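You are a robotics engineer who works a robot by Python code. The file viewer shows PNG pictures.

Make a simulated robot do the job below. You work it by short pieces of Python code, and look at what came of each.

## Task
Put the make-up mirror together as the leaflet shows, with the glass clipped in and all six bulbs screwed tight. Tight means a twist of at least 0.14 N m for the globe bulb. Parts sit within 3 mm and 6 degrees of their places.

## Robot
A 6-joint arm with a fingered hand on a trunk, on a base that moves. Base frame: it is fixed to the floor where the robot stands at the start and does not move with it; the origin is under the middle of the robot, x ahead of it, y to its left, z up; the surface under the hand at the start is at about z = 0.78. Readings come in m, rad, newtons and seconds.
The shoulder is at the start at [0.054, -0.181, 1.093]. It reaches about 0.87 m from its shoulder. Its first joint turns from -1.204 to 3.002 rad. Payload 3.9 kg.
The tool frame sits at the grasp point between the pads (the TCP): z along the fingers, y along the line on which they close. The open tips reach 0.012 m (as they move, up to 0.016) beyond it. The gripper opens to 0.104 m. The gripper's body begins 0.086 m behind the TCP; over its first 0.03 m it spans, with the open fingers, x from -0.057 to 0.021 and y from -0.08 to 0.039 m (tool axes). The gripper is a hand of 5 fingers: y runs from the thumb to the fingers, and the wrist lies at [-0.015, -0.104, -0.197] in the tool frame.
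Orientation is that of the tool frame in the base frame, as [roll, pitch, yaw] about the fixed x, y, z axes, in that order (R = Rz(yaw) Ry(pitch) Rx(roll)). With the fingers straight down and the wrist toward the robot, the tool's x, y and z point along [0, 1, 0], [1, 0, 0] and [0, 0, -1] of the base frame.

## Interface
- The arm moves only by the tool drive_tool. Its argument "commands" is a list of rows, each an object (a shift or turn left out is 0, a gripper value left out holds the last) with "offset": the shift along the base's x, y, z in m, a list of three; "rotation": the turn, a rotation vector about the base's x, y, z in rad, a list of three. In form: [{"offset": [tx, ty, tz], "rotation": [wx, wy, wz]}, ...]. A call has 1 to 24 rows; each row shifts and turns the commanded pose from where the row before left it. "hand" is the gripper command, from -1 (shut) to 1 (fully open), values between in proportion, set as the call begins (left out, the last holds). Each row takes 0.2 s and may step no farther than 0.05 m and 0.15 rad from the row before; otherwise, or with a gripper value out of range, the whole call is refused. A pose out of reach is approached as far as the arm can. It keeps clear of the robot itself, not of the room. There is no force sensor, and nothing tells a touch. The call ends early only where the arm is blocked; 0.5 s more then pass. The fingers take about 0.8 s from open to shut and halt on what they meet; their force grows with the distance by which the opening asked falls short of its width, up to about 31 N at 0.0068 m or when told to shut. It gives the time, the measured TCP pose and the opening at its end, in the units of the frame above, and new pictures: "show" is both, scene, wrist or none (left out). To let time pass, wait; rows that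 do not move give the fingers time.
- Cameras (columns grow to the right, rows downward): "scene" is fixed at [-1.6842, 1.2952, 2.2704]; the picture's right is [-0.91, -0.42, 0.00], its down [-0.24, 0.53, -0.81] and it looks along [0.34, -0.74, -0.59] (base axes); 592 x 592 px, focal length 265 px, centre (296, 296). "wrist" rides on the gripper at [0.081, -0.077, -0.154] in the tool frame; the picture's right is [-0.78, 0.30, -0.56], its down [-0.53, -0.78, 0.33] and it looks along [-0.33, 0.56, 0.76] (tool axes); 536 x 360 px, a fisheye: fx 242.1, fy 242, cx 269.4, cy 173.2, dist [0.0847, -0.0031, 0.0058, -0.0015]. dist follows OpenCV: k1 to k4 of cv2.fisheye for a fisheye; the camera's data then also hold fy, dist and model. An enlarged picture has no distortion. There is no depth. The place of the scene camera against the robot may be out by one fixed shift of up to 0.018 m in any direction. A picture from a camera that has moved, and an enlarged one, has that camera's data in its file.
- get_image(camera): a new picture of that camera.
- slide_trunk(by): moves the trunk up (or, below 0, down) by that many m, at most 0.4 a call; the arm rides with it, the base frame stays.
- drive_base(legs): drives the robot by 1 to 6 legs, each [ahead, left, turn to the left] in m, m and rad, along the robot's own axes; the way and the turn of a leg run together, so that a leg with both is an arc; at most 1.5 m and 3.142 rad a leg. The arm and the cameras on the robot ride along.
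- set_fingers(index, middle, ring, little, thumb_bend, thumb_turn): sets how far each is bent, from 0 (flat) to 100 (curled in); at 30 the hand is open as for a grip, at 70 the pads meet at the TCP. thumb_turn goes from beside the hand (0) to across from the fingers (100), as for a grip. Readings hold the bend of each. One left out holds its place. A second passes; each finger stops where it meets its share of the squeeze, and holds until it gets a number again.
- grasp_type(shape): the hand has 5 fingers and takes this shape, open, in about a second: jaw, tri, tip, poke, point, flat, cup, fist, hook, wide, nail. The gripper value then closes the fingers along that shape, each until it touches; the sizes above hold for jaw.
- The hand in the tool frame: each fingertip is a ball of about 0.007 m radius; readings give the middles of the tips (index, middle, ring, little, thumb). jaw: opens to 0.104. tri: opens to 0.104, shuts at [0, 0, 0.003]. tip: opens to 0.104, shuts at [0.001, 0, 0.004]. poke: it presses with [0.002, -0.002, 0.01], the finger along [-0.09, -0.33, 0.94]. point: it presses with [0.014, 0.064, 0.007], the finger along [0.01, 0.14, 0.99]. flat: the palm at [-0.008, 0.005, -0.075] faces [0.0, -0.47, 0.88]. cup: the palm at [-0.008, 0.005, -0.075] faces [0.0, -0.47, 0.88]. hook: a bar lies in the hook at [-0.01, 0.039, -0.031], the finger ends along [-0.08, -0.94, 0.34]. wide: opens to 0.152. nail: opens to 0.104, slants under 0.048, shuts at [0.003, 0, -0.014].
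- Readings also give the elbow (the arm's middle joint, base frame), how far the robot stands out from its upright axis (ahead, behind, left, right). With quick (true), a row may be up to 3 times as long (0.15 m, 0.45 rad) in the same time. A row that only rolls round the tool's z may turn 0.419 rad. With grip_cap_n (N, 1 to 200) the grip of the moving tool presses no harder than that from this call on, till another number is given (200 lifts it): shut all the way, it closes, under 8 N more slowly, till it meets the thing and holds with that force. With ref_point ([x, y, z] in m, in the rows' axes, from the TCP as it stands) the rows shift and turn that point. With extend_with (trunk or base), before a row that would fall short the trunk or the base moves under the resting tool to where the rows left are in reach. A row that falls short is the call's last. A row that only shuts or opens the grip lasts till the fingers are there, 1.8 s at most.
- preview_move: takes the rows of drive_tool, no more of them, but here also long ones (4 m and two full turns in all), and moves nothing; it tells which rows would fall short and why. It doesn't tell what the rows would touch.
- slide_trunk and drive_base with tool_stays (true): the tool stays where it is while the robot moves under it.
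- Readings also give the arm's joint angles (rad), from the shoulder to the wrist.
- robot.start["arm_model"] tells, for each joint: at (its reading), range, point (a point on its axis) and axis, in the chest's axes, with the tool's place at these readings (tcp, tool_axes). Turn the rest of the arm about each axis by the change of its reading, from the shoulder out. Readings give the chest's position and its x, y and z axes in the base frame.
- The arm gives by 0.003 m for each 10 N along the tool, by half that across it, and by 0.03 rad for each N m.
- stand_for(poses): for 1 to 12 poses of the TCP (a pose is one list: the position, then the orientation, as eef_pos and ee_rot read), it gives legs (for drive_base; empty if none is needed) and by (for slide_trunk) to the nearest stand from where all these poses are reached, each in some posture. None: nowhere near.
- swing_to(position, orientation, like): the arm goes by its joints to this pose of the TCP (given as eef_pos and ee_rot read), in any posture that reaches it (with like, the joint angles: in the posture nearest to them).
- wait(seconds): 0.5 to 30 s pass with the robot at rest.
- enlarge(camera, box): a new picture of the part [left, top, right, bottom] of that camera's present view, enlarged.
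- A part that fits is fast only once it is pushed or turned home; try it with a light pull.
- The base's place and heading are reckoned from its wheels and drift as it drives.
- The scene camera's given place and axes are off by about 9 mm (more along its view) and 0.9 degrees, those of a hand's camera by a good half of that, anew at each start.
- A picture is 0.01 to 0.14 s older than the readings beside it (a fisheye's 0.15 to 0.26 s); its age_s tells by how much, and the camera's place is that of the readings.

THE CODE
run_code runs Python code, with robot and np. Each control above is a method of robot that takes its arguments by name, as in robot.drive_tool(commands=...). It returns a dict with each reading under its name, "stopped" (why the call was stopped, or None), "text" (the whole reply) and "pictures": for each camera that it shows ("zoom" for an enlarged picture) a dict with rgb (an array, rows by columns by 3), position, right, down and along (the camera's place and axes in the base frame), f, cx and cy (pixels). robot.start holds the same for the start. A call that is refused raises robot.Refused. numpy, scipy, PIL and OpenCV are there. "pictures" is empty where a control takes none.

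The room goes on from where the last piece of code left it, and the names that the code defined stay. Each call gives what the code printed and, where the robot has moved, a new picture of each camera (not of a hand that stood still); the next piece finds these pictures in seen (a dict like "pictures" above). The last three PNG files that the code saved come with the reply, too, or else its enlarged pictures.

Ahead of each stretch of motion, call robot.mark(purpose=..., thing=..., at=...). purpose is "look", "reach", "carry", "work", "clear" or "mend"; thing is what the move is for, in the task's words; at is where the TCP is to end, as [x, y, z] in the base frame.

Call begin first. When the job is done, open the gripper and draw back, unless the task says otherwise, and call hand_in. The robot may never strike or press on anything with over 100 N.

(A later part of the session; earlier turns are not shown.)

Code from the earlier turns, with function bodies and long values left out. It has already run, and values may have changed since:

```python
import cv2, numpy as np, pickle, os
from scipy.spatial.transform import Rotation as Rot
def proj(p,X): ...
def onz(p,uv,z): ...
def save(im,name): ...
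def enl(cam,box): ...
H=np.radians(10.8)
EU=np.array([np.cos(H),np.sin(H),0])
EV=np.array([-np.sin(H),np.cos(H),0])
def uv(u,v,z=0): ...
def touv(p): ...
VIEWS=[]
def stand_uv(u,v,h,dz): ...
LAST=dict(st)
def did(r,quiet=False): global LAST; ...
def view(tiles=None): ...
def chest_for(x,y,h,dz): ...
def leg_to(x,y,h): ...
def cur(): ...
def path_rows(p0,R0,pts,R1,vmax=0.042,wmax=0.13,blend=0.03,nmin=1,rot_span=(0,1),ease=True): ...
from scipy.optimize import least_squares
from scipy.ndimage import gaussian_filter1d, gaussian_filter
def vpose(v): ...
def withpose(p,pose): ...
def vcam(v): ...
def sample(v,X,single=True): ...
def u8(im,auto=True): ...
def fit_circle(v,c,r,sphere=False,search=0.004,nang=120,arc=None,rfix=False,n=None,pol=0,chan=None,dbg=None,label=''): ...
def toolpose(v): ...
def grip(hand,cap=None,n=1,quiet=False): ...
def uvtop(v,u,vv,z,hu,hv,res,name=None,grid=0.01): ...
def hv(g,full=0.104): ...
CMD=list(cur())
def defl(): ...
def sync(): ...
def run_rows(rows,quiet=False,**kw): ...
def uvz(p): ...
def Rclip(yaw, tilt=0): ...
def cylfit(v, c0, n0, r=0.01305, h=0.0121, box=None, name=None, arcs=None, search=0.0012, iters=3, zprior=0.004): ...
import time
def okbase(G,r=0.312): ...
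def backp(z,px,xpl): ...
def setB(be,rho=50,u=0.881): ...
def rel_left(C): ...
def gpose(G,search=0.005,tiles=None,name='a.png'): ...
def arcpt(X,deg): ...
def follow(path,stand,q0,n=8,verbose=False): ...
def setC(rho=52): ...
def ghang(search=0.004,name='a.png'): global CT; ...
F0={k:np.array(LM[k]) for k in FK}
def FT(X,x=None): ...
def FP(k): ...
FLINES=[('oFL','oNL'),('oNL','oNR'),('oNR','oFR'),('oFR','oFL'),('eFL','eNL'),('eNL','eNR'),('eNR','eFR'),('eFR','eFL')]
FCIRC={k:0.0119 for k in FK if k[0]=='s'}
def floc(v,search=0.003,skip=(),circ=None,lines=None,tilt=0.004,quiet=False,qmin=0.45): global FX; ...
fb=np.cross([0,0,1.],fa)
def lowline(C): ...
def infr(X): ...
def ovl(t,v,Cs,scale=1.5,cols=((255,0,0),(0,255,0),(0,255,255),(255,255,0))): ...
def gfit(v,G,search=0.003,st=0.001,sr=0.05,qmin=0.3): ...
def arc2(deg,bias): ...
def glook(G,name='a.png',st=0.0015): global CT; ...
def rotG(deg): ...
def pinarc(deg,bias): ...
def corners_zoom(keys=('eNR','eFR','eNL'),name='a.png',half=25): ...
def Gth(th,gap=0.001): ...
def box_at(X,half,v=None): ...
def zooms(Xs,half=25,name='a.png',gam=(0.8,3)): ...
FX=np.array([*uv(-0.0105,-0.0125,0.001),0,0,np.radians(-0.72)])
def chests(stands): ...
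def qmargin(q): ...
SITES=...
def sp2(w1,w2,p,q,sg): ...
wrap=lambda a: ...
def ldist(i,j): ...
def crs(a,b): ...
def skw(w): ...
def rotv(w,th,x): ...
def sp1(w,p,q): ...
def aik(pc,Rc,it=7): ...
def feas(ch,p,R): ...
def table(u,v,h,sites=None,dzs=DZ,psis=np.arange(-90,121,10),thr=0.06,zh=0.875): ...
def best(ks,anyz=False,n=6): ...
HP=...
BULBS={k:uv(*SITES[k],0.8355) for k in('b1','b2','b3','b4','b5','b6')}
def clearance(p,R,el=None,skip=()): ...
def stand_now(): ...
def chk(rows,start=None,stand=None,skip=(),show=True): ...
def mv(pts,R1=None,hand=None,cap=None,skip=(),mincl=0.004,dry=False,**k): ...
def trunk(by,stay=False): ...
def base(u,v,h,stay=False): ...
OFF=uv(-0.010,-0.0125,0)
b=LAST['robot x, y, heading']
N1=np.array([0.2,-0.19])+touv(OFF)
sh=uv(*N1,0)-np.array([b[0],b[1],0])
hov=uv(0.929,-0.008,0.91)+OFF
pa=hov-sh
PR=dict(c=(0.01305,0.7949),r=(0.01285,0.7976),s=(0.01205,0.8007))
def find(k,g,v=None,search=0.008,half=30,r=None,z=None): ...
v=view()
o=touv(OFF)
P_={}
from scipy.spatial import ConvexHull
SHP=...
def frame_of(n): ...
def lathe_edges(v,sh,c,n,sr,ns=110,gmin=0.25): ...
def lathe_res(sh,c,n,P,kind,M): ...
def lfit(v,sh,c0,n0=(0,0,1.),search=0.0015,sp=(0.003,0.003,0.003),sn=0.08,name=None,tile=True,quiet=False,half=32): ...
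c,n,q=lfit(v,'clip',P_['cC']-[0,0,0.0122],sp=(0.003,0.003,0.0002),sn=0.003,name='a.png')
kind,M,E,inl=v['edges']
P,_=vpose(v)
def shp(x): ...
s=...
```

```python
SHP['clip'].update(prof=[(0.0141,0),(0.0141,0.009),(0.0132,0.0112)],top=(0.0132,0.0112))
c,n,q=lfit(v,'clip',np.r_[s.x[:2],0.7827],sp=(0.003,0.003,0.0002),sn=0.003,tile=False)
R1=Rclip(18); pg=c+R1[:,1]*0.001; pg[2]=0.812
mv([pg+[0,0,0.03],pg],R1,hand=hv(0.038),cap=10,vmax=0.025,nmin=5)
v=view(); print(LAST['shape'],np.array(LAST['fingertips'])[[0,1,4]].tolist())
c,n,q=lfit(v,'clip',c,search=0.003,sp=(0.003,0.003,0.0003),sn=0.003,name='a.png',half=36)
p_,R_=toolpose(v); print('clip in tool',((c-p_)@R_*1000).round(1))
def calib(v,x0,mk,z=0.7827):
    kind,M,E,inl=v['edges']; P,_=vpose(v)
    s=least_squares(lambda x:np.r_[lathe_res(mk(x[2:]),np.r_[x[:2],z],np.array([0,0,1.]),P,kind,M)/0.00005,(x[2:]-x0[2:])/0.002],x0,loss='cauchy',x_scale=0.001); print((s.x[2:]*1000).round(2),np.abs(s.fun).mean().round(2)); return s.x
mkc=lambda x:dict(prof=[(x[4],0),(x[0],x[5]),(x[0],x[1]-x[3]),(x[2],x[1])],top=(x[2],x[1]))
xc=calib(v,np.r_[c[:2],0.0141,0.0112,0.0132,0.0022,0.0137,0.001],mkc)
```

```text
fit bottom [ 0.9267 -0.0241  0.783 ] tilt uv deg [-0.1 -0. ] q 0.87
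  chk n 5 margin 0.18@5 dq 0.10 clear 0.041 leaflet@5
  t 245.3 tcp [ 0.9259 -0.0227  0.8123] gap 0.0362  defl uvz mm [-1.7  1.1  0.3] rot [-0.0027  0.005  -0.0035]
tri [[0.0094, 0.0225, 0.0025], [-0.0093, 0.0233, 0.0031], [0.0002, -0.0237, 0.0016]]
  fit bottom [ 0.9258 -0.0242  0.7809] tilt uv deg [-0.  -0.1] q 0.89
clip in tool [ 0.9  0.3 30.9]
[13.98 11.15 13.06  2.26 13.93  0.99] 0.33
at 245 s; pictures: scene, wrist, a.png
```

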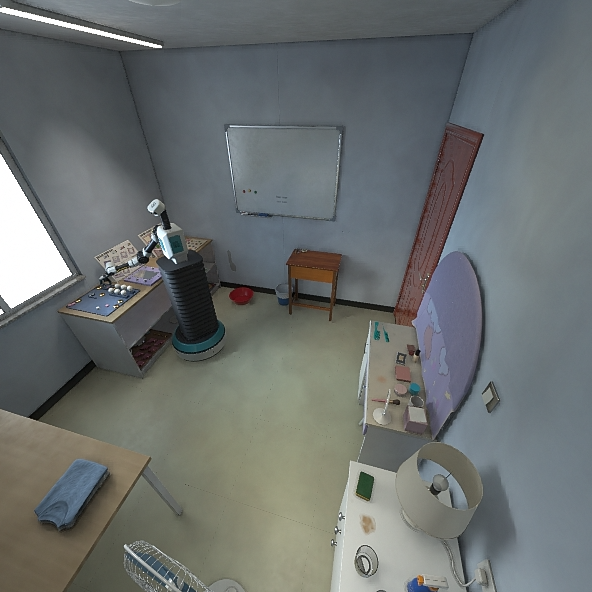

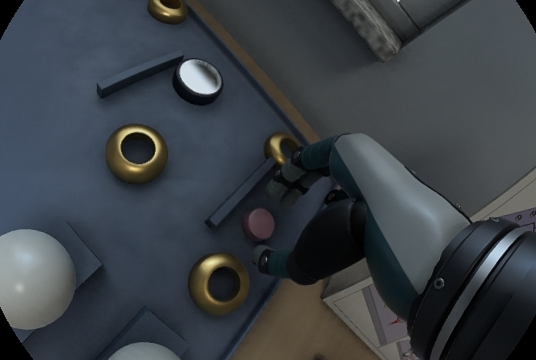

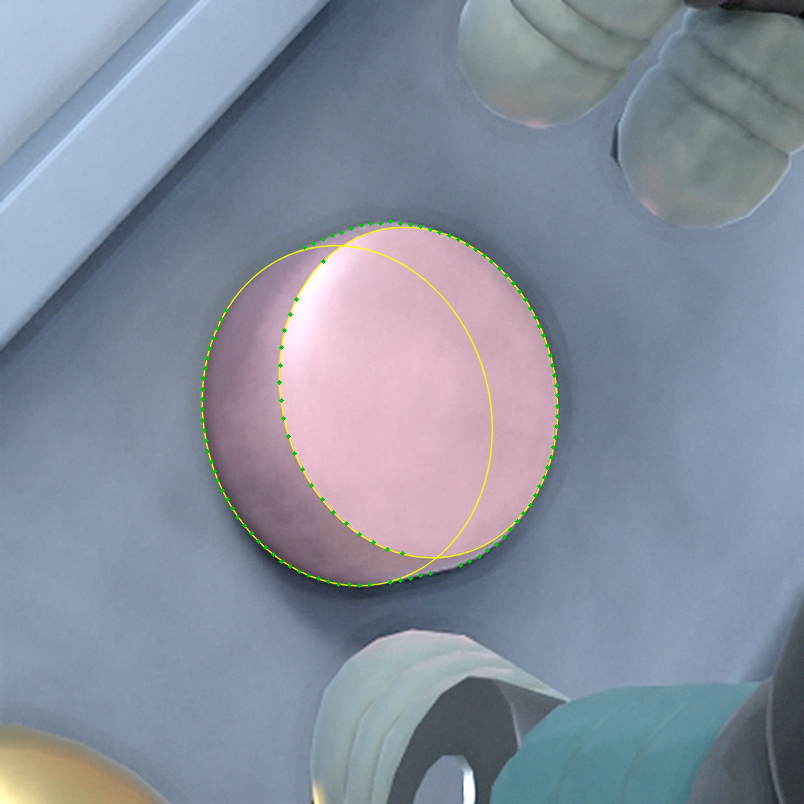

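```python
SHP['clip'].update(prof=[(0.01398,0),(0.01398,0.0089),(0.01306,0.01115)],top=(0.01306,0.01115))
def inhand(sh,name='a.png',search=0.002,sp=0.003,sn=0.08,v=None,half=36):
    global OC,ON
    v=v or view(); p_,R_=toolpose(v); c,n,q=lfit(v,sh,p_+R_@OC,R_@ON,search=search,sp=(sp,sp,sp),sn=sn,name=name,half=half)
    if q>0.25: OC,ON=(c-p_)@R_,n@R_
    print('  in tool',(((c-p_)@R_)*1000).round(1),(n@R_).round(3),'gap',LAST['finger_gap']); return c,n,q
d=np.array([0,0,0.7950-cur()[0][2]])+CMD[1][:,0]*0.0008+CMD[1][:,1]*0.0005
mv([CMD[0]+d],nmin=3)
grip(-1,10,n=2)
OC=np.array([0,0,0.0125]); ON=np.array([0,0,-1.])
c,n,q=inhand('clip')
```

```text
chk n 3 margin 0.09@3 dq 0.08 clear 0.041 leaflet@0
  t 246.5 tcp [ 0.9268 -0.024   0.795 ] gap 0.0379  defl uvz mm [-1.  -1.1  0.3] rot [-0.0027  0.005  -0.0035]
t 247.4 stop None pos [0.9148, 0.1517, 0.7961] rot [-3.134, 0.002, 2.071] gap 0.0206 q [0.62, 0.38, 0.0, 0.637, 0.0, -0.717, 0.527] base [0.2207, -0.1621, 1.164] elbow [0.5853, -0.0834, 1.0875]
  tips [[0.0094, 0.0179, 0.003], [-0.0088, 0.0173, 0.004], [-0.026, -0.0071, -0.0551], [-0.0364, -0.0076, -0.0618], [0.0002, -0.0202, 0.0041]] [62.0, 63.0, 95.0, 96.0, 62.0, 100.0]
  fit bottom [ 0.9252 -0.0239  0.7824] tilt uv deg [-0.1  0.1] q 0.71
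  in tool [ 1.2 -0.8 13.8] [-0.001 -0.009 -1.   ] gap 0.0206
at 247 s; pictures: scene, wrist, a.png
```

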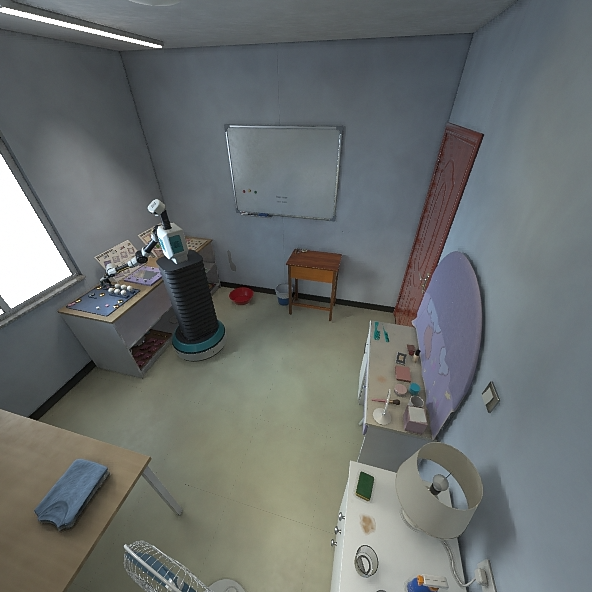

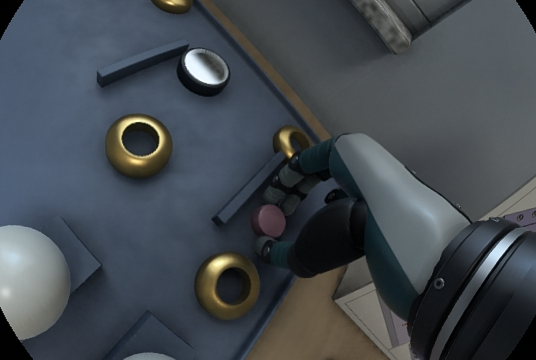

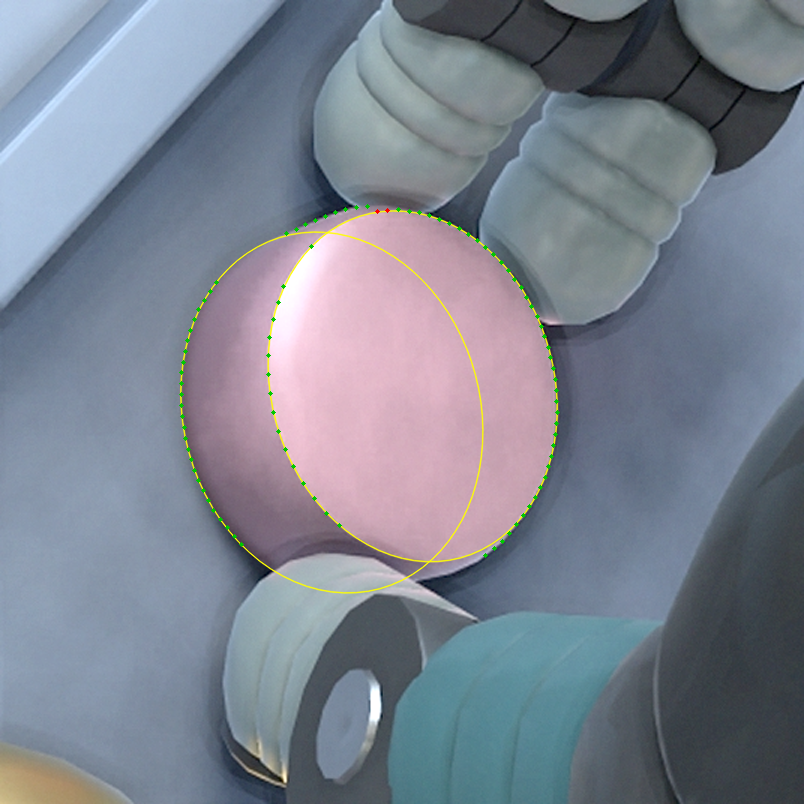

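```python
def tcp_for(X,R): return np.array(X)-R@OC
R1=Rclip(-35); ph=tcp_for(FP('pnr')+[0,0,0.02],R1)
robot.mark(purpose='carry',thing='clip',at=[float(x) for x in tcp_for(FP('pnr')-[0,0,0.007],R1)])
mv([CMD[0]+[0,0,0.07],ph+[0,0,0.025],ph],R1,blend=0.04,rot_span=(0.12,0.9))
def flook(near,search=0.003,keys=None,skip=(),quiet=False):
    v=view(); c=vcam(v)
    for k in keys or FCIRC:
        q=proj(c,FP(k))
        if 15<q[0]<521 and 15<q[1]<345 and np.linalg.norm(FP(k)-near)<0.19: v['tiles'].append(enl('wrist',box_at(FP(k),38,v)))
    floc(v,search=search,circ={k:r for k,r in FCIRC.items() if np.linalg.norm(FP(k)-near)<0.19},lines=[l for l in FLINES if l[0][0]=='o'],skip=skip,quiet=quiet,qmin=0.55); return v
v=flook(FP('pnr'),search=0.006)
c,n,q=inhand('clip',v=v); print('peg - clip mm',(np.r_[touv(FP('pnr')-c),(FP('pnr')-c)[2]]*1000).round(2))
```

```text
chk n 14 margin 0.09@0 dq 0.29 clear 0.042 leaflet@2
  t 251.5 tcp [ 0.5956 -0.3454  0.8456] gap 0.0189  defl uvz mm [-3.3 -1.7  0.9] rot [ 0.0024  0.0052 -0.0014]
frame ['sLn', 'sRm', 'pnl', 'oFLoNL', 'oNLoNR', 'oNRoFR'] rms 0.35 shift uvz mm [-10.9 -13.2  -0.4] rot deg [-0.09  0.06 -0.88]
  fit bottom [ 0.5974 -0.3462  0.8317] tilt uv deg [2.7 2.5] q 0.63
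  in tool [ 0.3  0.2 14.2] [ 0.061  0.008 -0.998] gap 0.0189
peg - clip mm [ -0.01   3.71 -21.26]
at 252 s; pictures: scene, wrist, a.png
```

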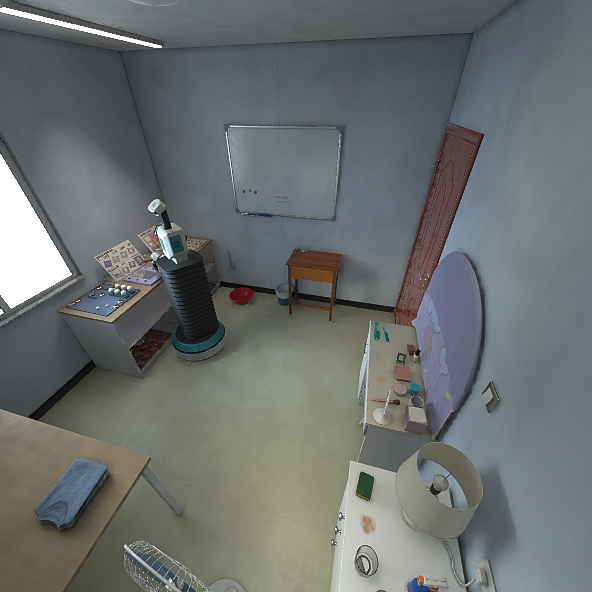

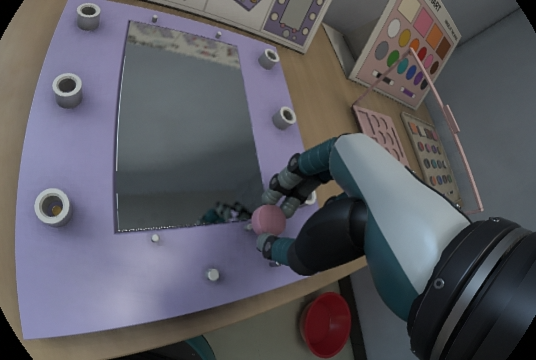

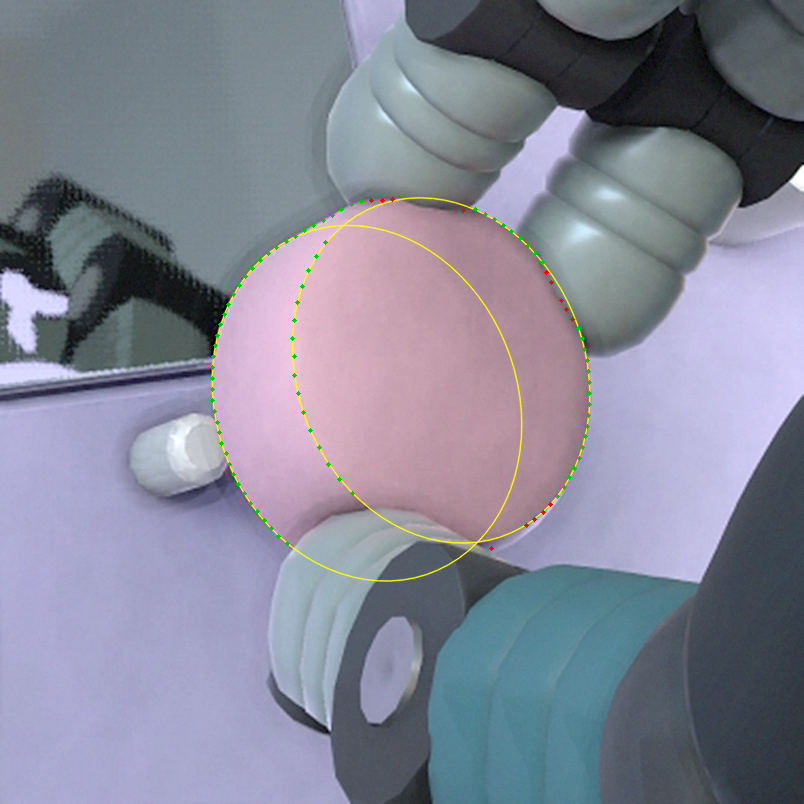

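```python
z=withpose(v['tiles'][-1],vpose(v)); print('peg top px',proj(z,FP('pnr'))*1.5,'base',proj(z,FP('pnr')-[0,0,0.0073])*1.5)
def level(n,gain=1.0):
    w=np.cross(n,[0,0,1.]); return Rot.from_rotvec(w*gain).as_matrix()
def servo(c,n,X,gain=1.0,first=0.6,**k):
    # move so that the held part's bottom centre c goes to X and its axis n becomes upright
    dR=level(n,gain); p_,R_=toolpose(VIEWS[-1]); r_=c-p_; d=np.array(X)-c+r_-dR@r_
    return mv([CMD[0]+d*[1,1,first],CMD[0]+d],dR@CMD[1],blend=0.006,rot_span=(0,0.7),**k)
def offs(c,X): d=np.array(X)-c; print('  target - part mm',(np.r_[touv(d),d[2]]*1000).round(2)); return d
servo(c,n,FP('pnr')+[0,0,0.0025],nmin=3)
v=flook(FP('pnr')); c,n,q=inhand('clip',v=v); offs(c,FP('pnr'))
```

```text
peg top px [198.21   449.7492] base [156.4603 463.5876]
  chk n 3 margin 0.22@0 dq 0.06 clear 0.228 b6@3
  t 252.5 tcp [ 0.5963 -0.3412  0.8266] gap 0.0186  defl uvz mm [-1.9 -0.6  0.7] rot [-0.0002  0.0044 -0.0027]
frame ['sLn', 'sRm', 'sRn', 'pnl', 'oFLoNL', 'oNLoNR', 'oNRoFR'] rms 0.30 shift uvz mm [-10.3 -14.2  -1.9] rot deg [-0.07 -0.02 -0.93]
  fit bottom [ 0.598  -0.3429  0.8133] tilt uv deg [-0.2  0.3] q 0.62
  in tool [ 0.3  0.1 14.1] [ 0.064  0.007 -0.998] gap 0.0186
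  target - part mm [-0.05 -0.52 -4.48]
at 253 s; pictures: scene, wrist, a.png
```

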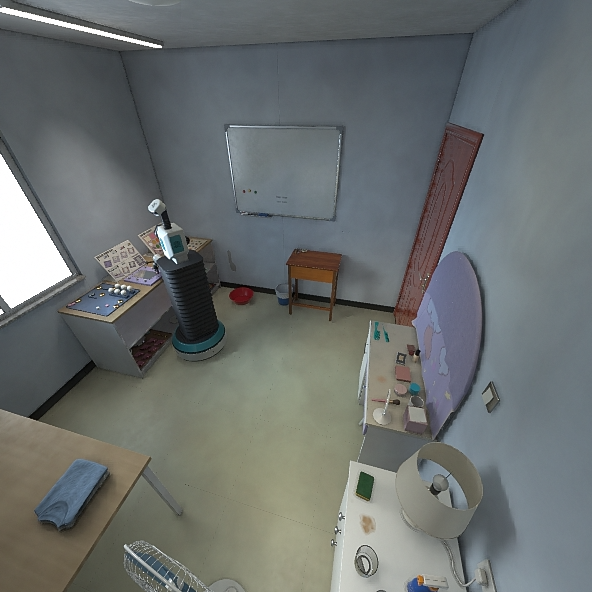

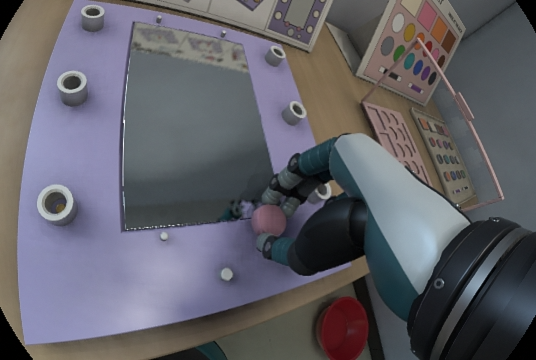

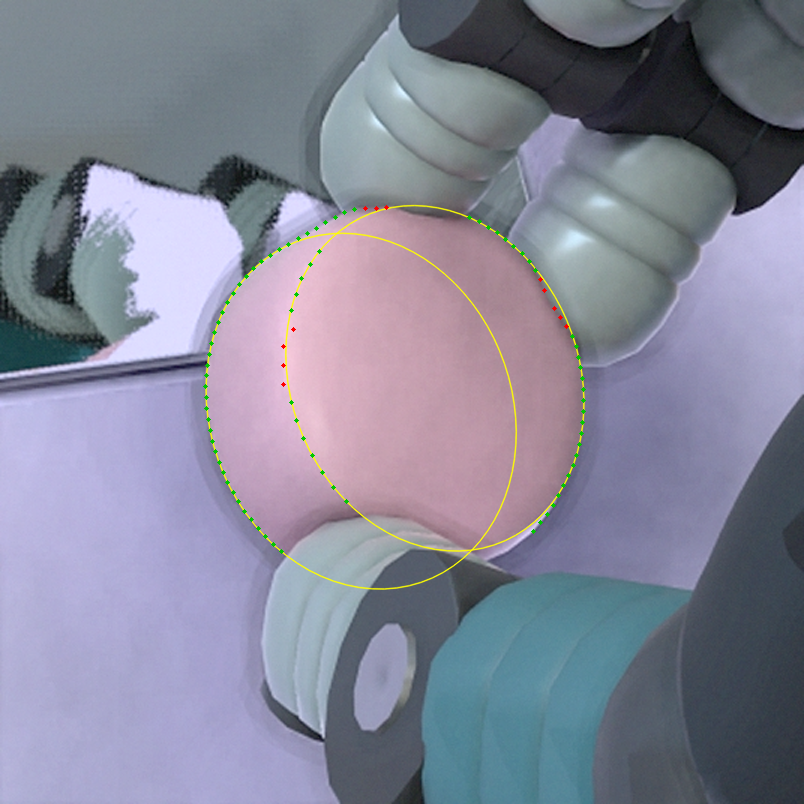

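```python
robot.mark(purpose='work',thing='clip (pressed on its peg)',at=[float(x) for x in CMD[0]-[0,0,0.013]])
d=FP('pnr')-c
mv([CMD[0]+[d[0]*0.6,d[1]*0.6,-0.003],CMD[0]+[d[0]*0.6,d[1]*0.6,-0.0125]],vmax=0.004,blend=0.001)
v=flook(FP('pnr')); c,n,q=inhand('clip',v=v,search=0.004); offs(c,FP('pnr')-[0,0,0.0073]); print(np.array(LAST['fingertips'])[[0,1,4]].tolist())
```

```text
chk n 5 margin 0.24@0 dq 0.01 clear 0.222 b6@5
  t 253.8 tcp [ 0.5976 -0.3407  0.8161] gap 0.0196  defl uvz mm [-0.6  0.2  2.7] rot [-0.0003  0.0008 -0.0008]
frame ['sLn', 'sRm', 'pnl', 'oFLoNL', 'oNLoNR'] rms 0.32 shift uvz mm [-11.  -13.9  -1.4] rot deg [-0.07  0.11 -0.9 ]
  fit bottom [ 0.5973 -0.3436  0.8024] tilt uv deg [3.2 0.1] q 0.63
  in tool [-0.4 -0.3 12.9] [ 0.095  0.057 -0.994] gap 0.0196
  target - part mm [ 0.05  0.45 -0.18]
[[0.008, 0.0176, 0.0035], [-0.0078, 0.0164, 0.0033], [-0.0018, -0.0182, 0.0024]]
at 254 s; pictures: scene, wrist, a.png
```

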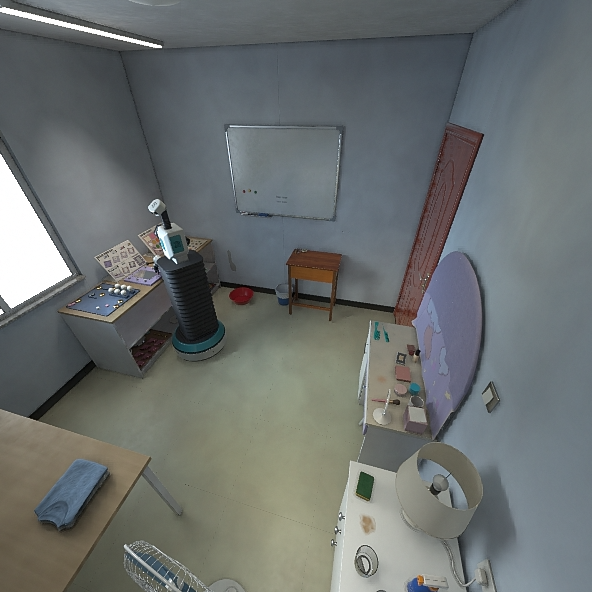

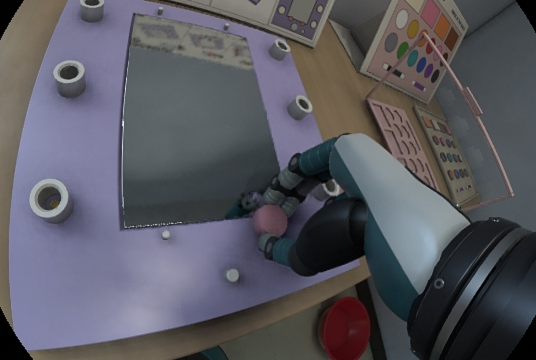

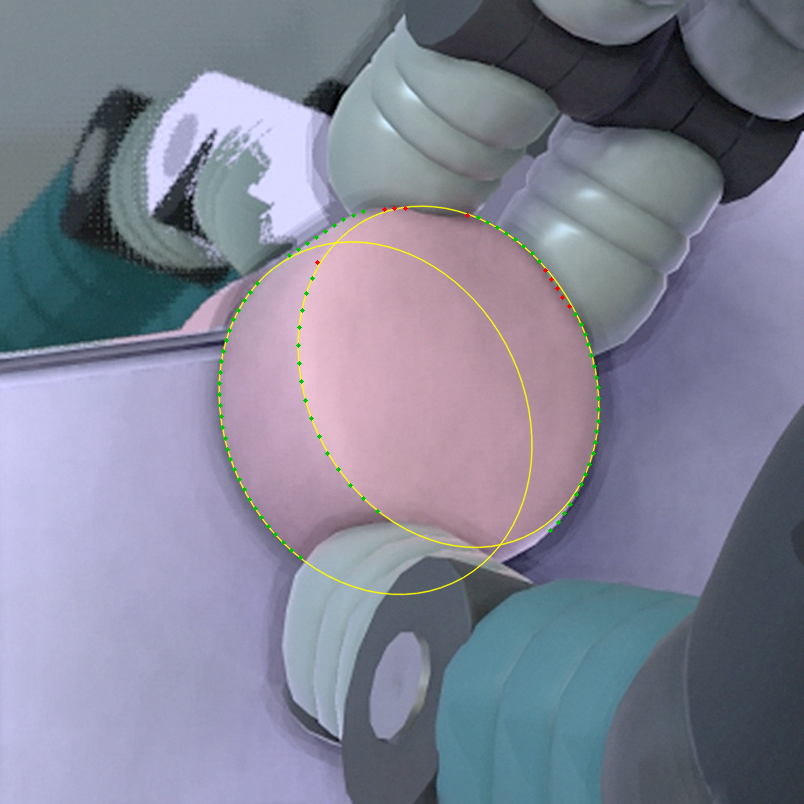

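```python
grip(hv(0.036),200,n=1,quiet=True)
mv([CMD[0]+[0,0,0.0165]],nmin=2)
def seat(sh,k,dz,name='a.png',search=0.002,half=34,fs=0.003):
    v=flook(FP(k),search=fs); X=FP(k)-[0,0,dz]; c,n,q=lfit(v,sh,X,search=search,name=name,half=half); d=c-X
    print('  seat: du %.2f dv %.2f dz %.2f mm, tilt %.1f deg'%(*(touv(d)*1000),d[2]*1000,np.degrees(np.arccos(n@Rot.from_rotvec(FX[3:]).as_matrix()[:,2])))); return c,n,q
c,n,q=seat('clip','pnr',0.0073)
```

```text
chk n 2 margin 0.23@2 dq 0.03 clear 0.222 b6@0
  t 256.0 tcp [ 0.596  -0.3401  0.8307] gap 0.0368  defl uvz mm [-2.2  0.8  0.8] rot [ 0.0016  0.0018 -0.0007]
frame ['sLn', 'sRm', 'sRn', 'pnl', 'oFLoNL', 'oNLoNR', 'oNRoFR'] rms 0.34 shift uvz mm [-11.4 -12.8   0. ] rot deg [-0.18  0.1  -0.93]
  fit bottom [ 0.5971 -0.3424  0.8033] tilt uv deg [0.3 0.4] q 0.83
  seat: du 0.16 dv -0.43 dz -0.41 mm, tilt 0.3 deg
at 256 s; pictures: scene, wrist, a.png
```

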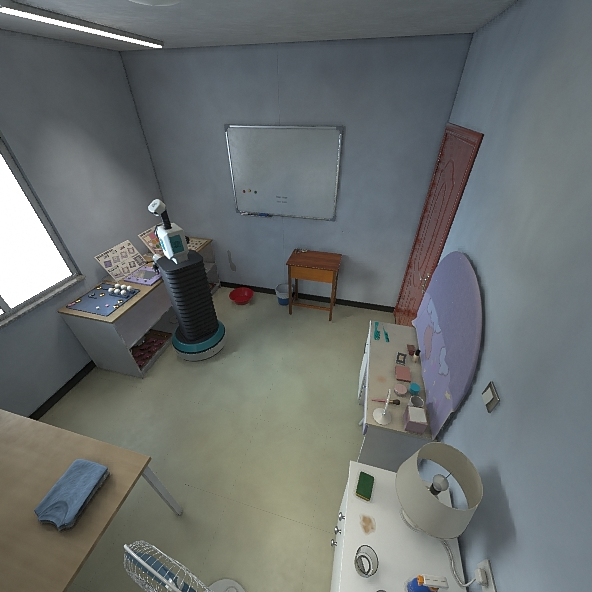

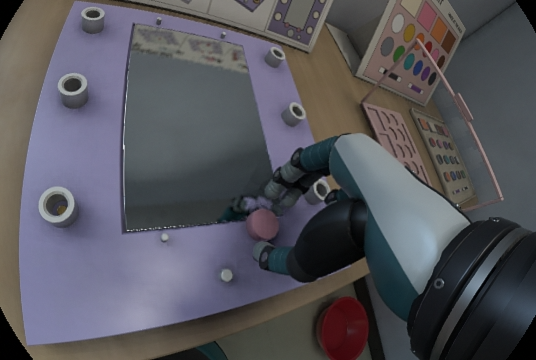

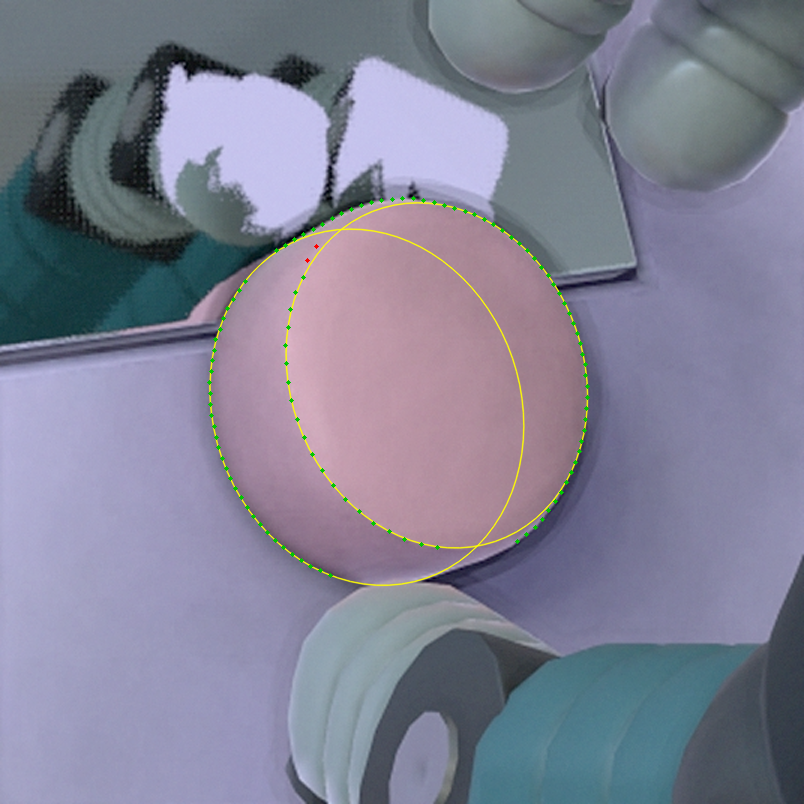

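```python
p_,R_=toolpose(VIEWS[-1]); d=c-p_; d[2]=0
rows=[dict(offset=[float(x) for x in d/2],rotation=[0,0,0])]*2+[dict(offset=[0,0,0],rotation=[0,0,0])]+[dict(offset=[0,0,-0.003],rotation=[0,0,0])]*4+[dict(offset=[0,0,0],rotation=[0,0,0])]
run_rows(rows,hand=-1.0,grip_cap_n=12); defl(); print(LAST['fingertips'],LAST['bend'])
v=view([[225,175,315,265]]); save(cv2.resize(u8(v['tiles'][0]['rgb'].astype(float)**0.7*5.5),None,fx=1.4,fy=1.4),'a.png'); print(uvz(cur()[0]))
```

```text
t 259.3 stop None pos [0.6498, -0.2248, 0.8271] rot [3.124, -0.066, 1.151] gap 0.0001 q [-0.927, 0.494, 0.0, 2.18, -0.347, -1.421, 2.073] base [0.2207, -0.1622, 1.164] elbow [0.4511, -0.48, 1.1186]
  defl uvz mm [-2.2 -1.   9.2] rot [ 0.0007 -0.0048  0.0019]
[[0.0092, 0.0017, 0.0038], [-0.0086, 0.0021, 0.0028], [-0.0249, -0.0044, -0.0657], [-0.0368, -0.0056, -0.0703], [-0.0001, -0.0046, 0.0021]] [71.0, 72.0, 100.0, 100.0, 71.0, 100.0]
[ 0.5962 -0.3426  0.8271]
at 259 s; pictures: scene, wrist, a.png
```

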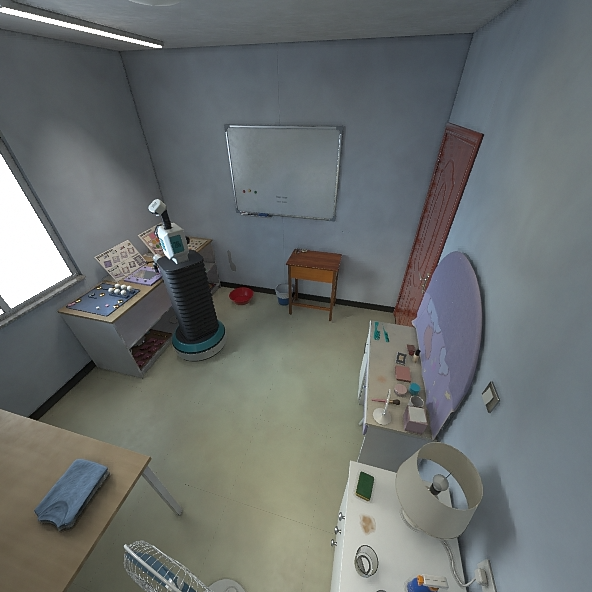

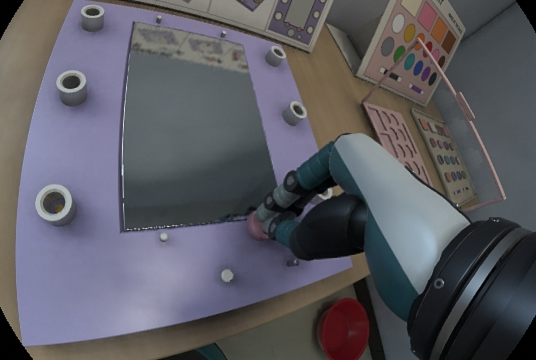

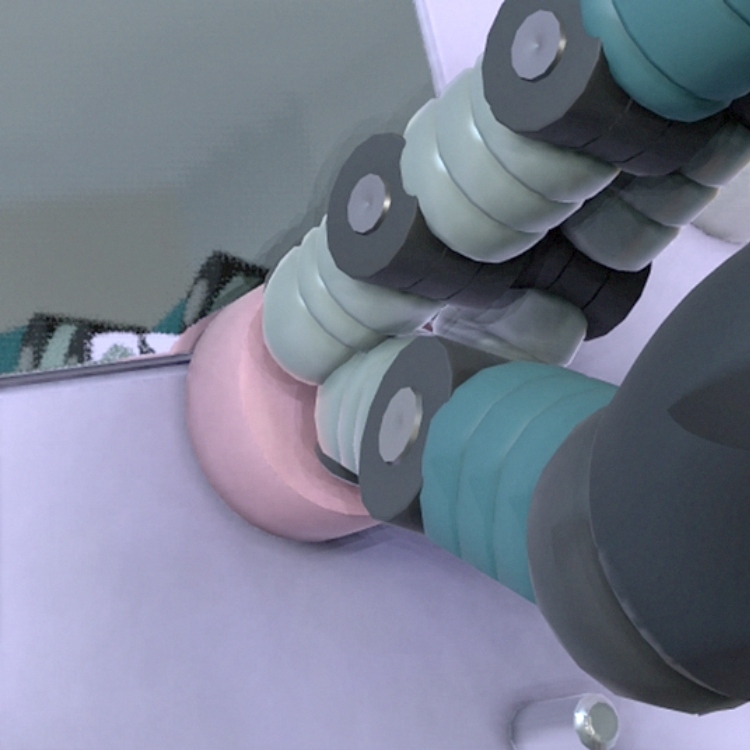

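```python
def plan(goal,R1,up=0.05,down=0.03,zs=(0.0,0.89,0.92,0.96),skip=(),held=0.0,start=None,stand=None,want=0.1,show=True,vmax=0.046):
    p0,R0=start or CMD; goal=np.array(goal); best=None; a=p0+[0,0,up]; b=goal+[0,0,down]; d=b-a; d[2]=0; L=np.linalg.norm(d); side=np.cross([0,0,1.],d)/max(L,1e-6)
    for z in zs:
        for off in ((0,0.05,-0.05,0.1,-0.1,0.16,-0.16) if L>0.15 else (0,)):
            if z==0 and off==0: pts=[a,b,goal]
            else:
                m1=a+d*0.3+side*off; m2=a+d*0.7+side*off; m1[2]=max(z,a[2]*0.7+b[2]*0.3); m2[2]=max(z,a[2]*0.3+b[2]*0.7); pts=[a,m1,m2,b,goal]
            for rs in((0.08,0.92),(0.08,0.6),(0.4,0.92),(0.25,0.75)):
                rows=path_rows(p0,R0,pts,R1,blend=0.06,rot_span=rs,vmax=vmax,wmax=0.14); m,cl,dq=chk(rows,start=(p0,R0),stand=stand,skip=skip,show=False)
                cost=len(rows)+60*max(0,want-m)+600*max(0,0.02+held-cl)+20*max(0,dq-0.3)+(100 if m<0 else 0)+3*abs(off)+3*max(0,z-0.88)
                if best is None or cost<best[0]: best=(cost,pts,rs,m,cl,len(rows),z,off)
                if np.linalg.norm(Rot.from_matrix(R1@R0.T).as_rotvec())<0.2: break
    if show: print('  plan cost %.1f margin %.2f clear %.3f n %d z %.2f off %.2f'%(best[0],*best[3:]),best[2])
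    return best
def fly(goal,R1,hand=None,cap=None,skip=(),dry=False,**k):
    b=plan(goal,R1,skip=skip,**k)
    return mv(b[1],R1,hand=hand,cap=cap,skip=skip,dry=dry,blend=0.06,rot_span=b[2],vmax=k.get('vmax',0.046),wmax=0.14)
OFF=uv(-0.009,-0.014,0)
g=uv(0.703,0.243,0.83)+OFF
robot.mark(purpose='reach',thing='clip',at=[float(x) for x in g-[0,0,0.035]])
sync(); t0=time.time(); plan(g,Rclip(70)); print(time.time()-t0)
```

```text
plan cost 17.3 margin 0.15 clear 0.038 n 17 z 0.92 off -0.05 (0.08, 0.92)
1.7980811595916748
at 259 s; pictures: none, as the robot has not moved
```

```python
CMD[0]=CMD[0]-uv(-0.0022,-0.001,0.0092)
b=plan(g,Rclip(70),up=0.06); rows=mv(b[1],Rclip(70),dry=True,blend=0.06,rot_span=b[2],vmax=0.046,wmax=0.14)
run_rows(rows[:1],quiet=True) if False else None
# first row lifts 2 cm, so the fingers may open from the start
print(np.round(rows[0]['offset'],3))
run_rows(rows,hand=hv(0.04),grip_cap_n=10,quiet=True); defl(); print(uvz(cur()[0]).round(4))
v=view(); c0=find('cD',touv(g),search=0.01,r=0.01306,z=0.7938)
c,n,q=lfit(v,'clip',c0-[0,0,0.0111],sp=(0.003,0.003,0.001),sn=0.01,name='a.png'); p_,R_=toolpose(v); print('clip in tool',((c-p_)@R_*1000).round(1),np.array(LAST['fingertips'])[[0,1,4]].tolist())
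for k in('sil','rF','rE'): P_[k]=find(k,np.array(SITES[k])+touv(OFF))
```

```text
plan cost 17.3 margin 0.15 clear 0.037 n 17 z 0.92 off -0.05 (0.08, 0.92)
  chk n 17 margin 0.15@3 dq 0.24 clear 0.037 b2@13
[0.    0.    0.021]
  defl uvz mm [-0.3  0.5  0.4] rot [-0.0036  0.0035 -0.002 ]
[0.6937 0.2295 0.8304]
  cD (array([0.696 , 0.2393, 0.7938]), 'r 12.27 q 0.28')
  lfit: too few edges
clip in tool [ 1.6  9.2 48.2] [[0.0086, 0.0267, 0.0037], [-0.0086, 0.0268, 0.0038], [-0.0002, -0.0283, 0.0028]]
  sil (array([0.7387, 0.2587, 0.8007]), 'r 11.02 q 0.47')
  rF (array([0.6236, 0.1987, 0.7976]), 'r 12.97 q 0.95')
  rE (array([0.6415, 0.1315, 0.7976]), 'r 12.98 q 1.00')
at 263 s; pictures: scene, wrist, 1423_zoom.png, 1424_zoom.png, 1425_zoom.png
```

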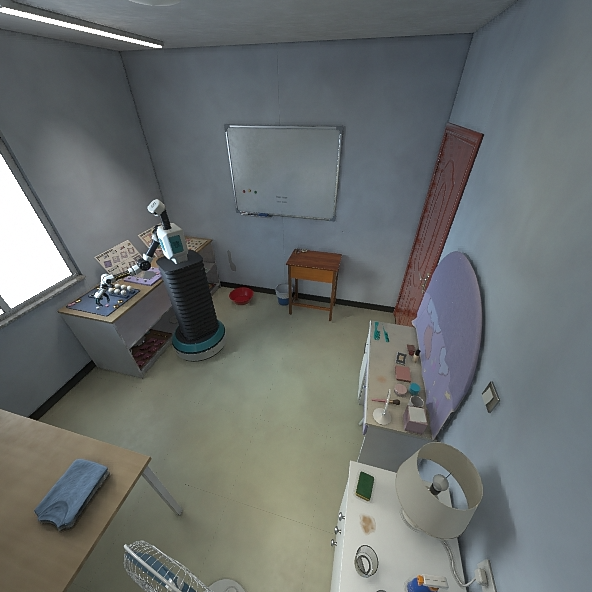

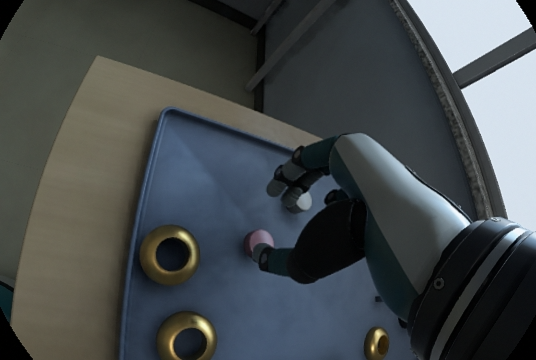

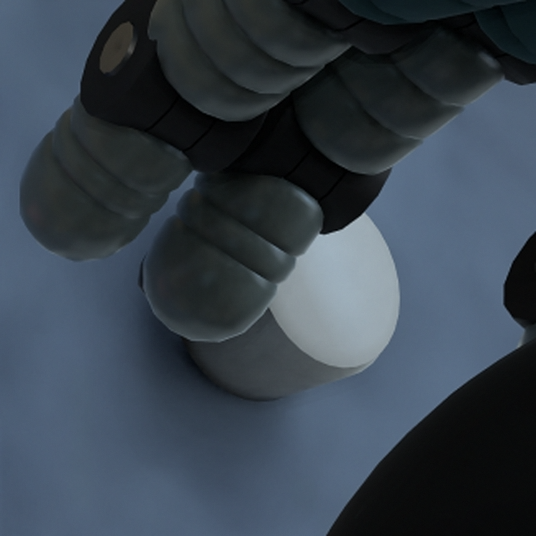

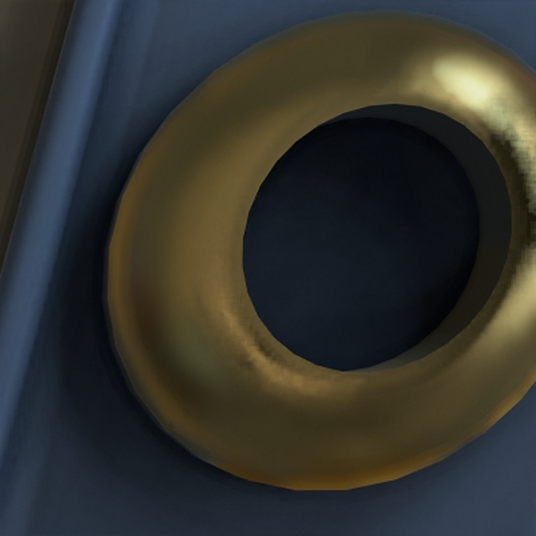

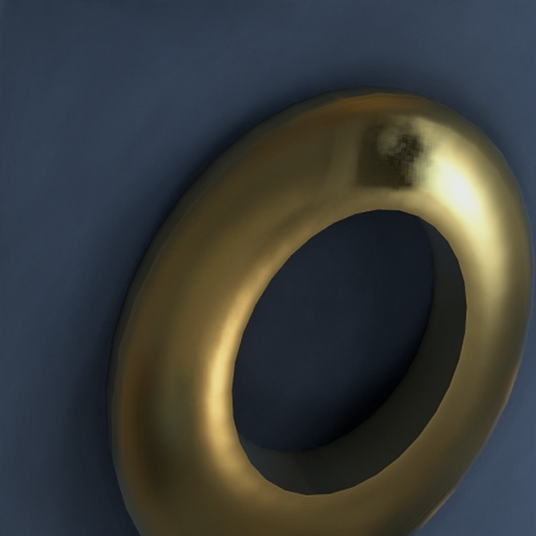

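```python
print(SHP); print(BULBS); print(SITES); print({k:uvz(FP(k)).round(4) for k in F0})
```

```text
{'clip': {'prof': [(0.01398, 0), (0.01398, 0.0089), (0.01306, 0.01115)], 'top': (0.01306, 0.01115), 'col': (1, -0.5, -0.5), 'thr': 5, 'full': False}}
{'b1': array([0.7627, 0.2178, 0.8355]), 'b2': array([0.6941, 0.2037, 0.8355]), 'b3': array([0.6256, 0.1896, 0.8355]), 'b4': array([0.7777, 0.1443, 0.8355]), 'b5': array([0.7092, 0.1302, 0.8355]), 'b6': array([0.6416, 0.1163, 0.8355])}
{'cD': (0.7, 0.24), 'cB': (1.015, 0.285), 'cC': (0.929, -0.008), 'rA': (1.02, 0.24), 'rB': (1.011, 0.02), 'rC': (0.889, 0.101), 'rD': (0.869, -0.014), 'rE': (0.642, 0.145), 'rF': (0.624, 0.211), 'blk': (0.981, 0.131), 'sil': (0.75, 0.28), 'pfl': (np.float64(0.8540167816784551), np.float64(-0.24787139884282228)), 'pfr': (np.float64(0.8539158787291983), np.float64(-0.3313684218672368)), 'pnl': (np.float64(0.6091200581426861), np.float64(-0.24737390545703508)), 'pnr': (np.float64(0.6089965057308518), np.float64(-0.33124419382309345)), 'k1': (np.float64(0.5740925253322071), np.float64(-0.28909523707617085)), 'k2': (np.float64(0.5713343401972673), np.float64(-0.3511202810093893)), 'sLf': (np.float64(0.8296397497699085), np.float64(-0.17614997083174777)), 'sLm': (np.float64(0.7319655069858355), np.float64(-0.17600835122769998)), 'sLn': (np.float64(0.6343429249279712), np.float64(-0.17573502193171425)), 'sRf': (np.float64(0.8292786847181353), np.float64(-0.40344547777590933)), 'sRm': (np.float64(0.731620387134457), np.float64(-0.40338547594781715)), 'sRn': (np.float64(0.6339362876657462), np.float64(-0.4033651826027319)), 'b1': (0.79, 0.071), 'b2': (0.72, 0.07), 'b3': (0.65, 0.069), 'b4': (0.791, -0.004), 'b5': (0.721, -0.005), 'b6': (0.652, -0.006)}
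{'eFL': array([ 0.836 , -0.2334,  0.803 ]), 'eFR': array([ 0.8334, -0.3745,  0.8034]), 'eNL': array([ 0.6057, -0.229 ,  0.8034]), 'eNR': array([ 0.6026, -0.3708,  0.8039]), 'k1': array([ 0.5628, -0.2993,  0.8113]), 'k2': array([ 0.559 , -0.3612,  0.8164]), 'oFL': array([ 0.8675, -0.1603,  0.8027]), 'oFR': array([ 0.8621, -0.4495,  0.8036]), 'oNL': array([ 0.5386, -0.1544,  0.8033]), 'oNR': array([ 0.5334, -0.4438,  0.8042]), 'pfl': array([ 0.8433, -0.2626,  0.8103]), 'pfr': array([ 0.8418, -0.3461,  0.8106]), 'pnl': array([ 0.5985, -0.2581,  0.8108]), 'pnr': array([ 0.597, -0.342,  0.811]), 'sLf': array([ 0.8201, -0.1905,  0.8205]), 'sLm': array([ 0.7225, -0.1888,  0.8207]), 'sLn': array([ 0.6249, -0.1869,  0.8209]), 'sRf': array([ 0.8161, -0.4177,  0.8213]), 'sRm': array([ 0.7184, -0.4161,  0.8214]), 'sRn': array([ 0.6207, -0.4145,  0.8216])}
at 263 s; pictures: none, as the robot has not moved
```

```python
v=view(); save(cv2.resize(v['cam']['rgb'],None,fx=2,fy=2,interpolation=cv2.INTER_CUBIC),'a.png')
z=enl('wrist',[219,203,299,283]); save(z['rgb'],'b.png')
s=robot.enlarge(camera='scene',box=[130,200,260,330])['pictures']['zoom']; save(s['rgb'],'c.png')
print(LAST['text'])
```

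```text
time: 263.2
eef_pos: [0.6384, 0.3554, 0.8304]
ee_rot: [-3.137, -0.002, 2.979]
finger_gap: 0.0407
shape: tri
bend: [55.0, 55.0, 95.0, 96.0, 54.0, 100.0]
fingertips: [[0.0086, 0.0267, 0.0037], [-0.0086, 0.0268, 0.0038], [-0.0246, -0.0068, -0.0549], [-0.0368, -0.0076, -0.0621], [-0.0002, -0.0283, 0.0028]]
joint angles: [0.656, -0.047, 0.0, 0.901, 0.12, -0.93, -0.269]
elbow: [0.4664, -0.0079, 1.0779]
joints allow a turn about the tool's z of: [1.222, -0.524]
trunk travel left (down, up): [-0.422, 0.035]
robot x, y, heading: [0.2208, -0.1621, 1.164]
stands out: [0.703, 0.311, 0.284, 0.297]
chest position: [0.2128, -0.185, 1.3173]
chest axes: [[0.3959, 0.9183, -0.0057], [-0.9183, 0.3959, 0.002], [0.0041, 0.0044, 1.0]]
at 263 s; pictures: a.png, b.png, c.png
```

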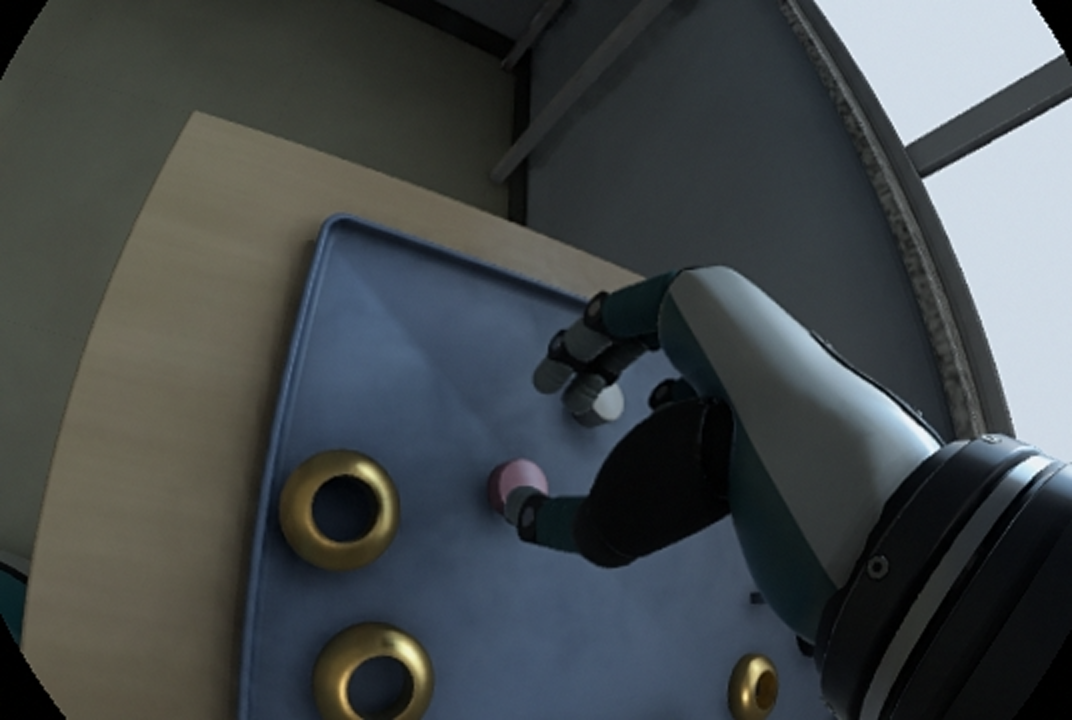

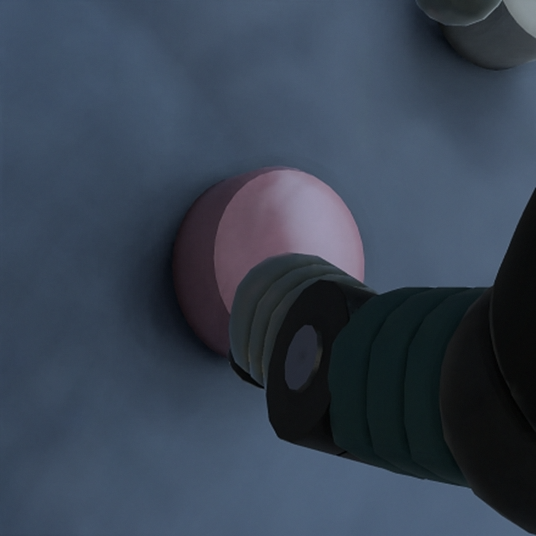

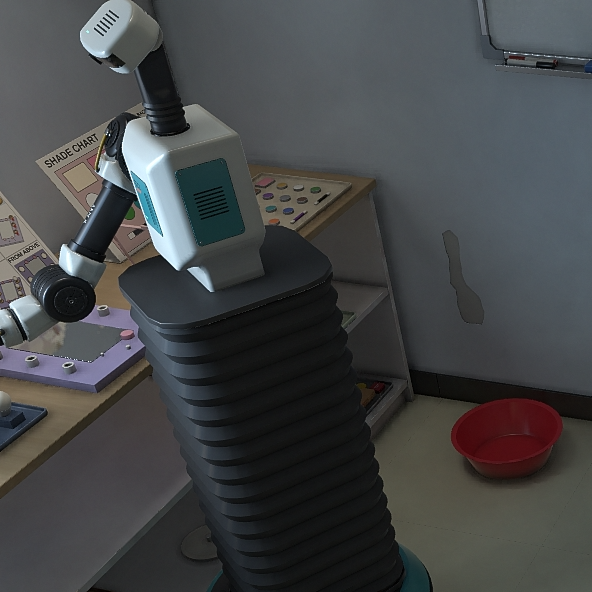

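```python
z=withpose(enl('wrist',[219,203,299,283]),vpose(v))
X=onz(z,[290,255],0.794); print(uvz(X))
c,n,q=lfit(v,'clip',[X[0],X[1],0.7827],search=0.002,name='a.png')
```

```text
[0.7045 0.2163 0.794 ]
  fit bottom [0.705  0.2158 0.7827] tilt uv deg [-0.3 -0.3] q 0.51
at 263 s; pictures: a.png
```

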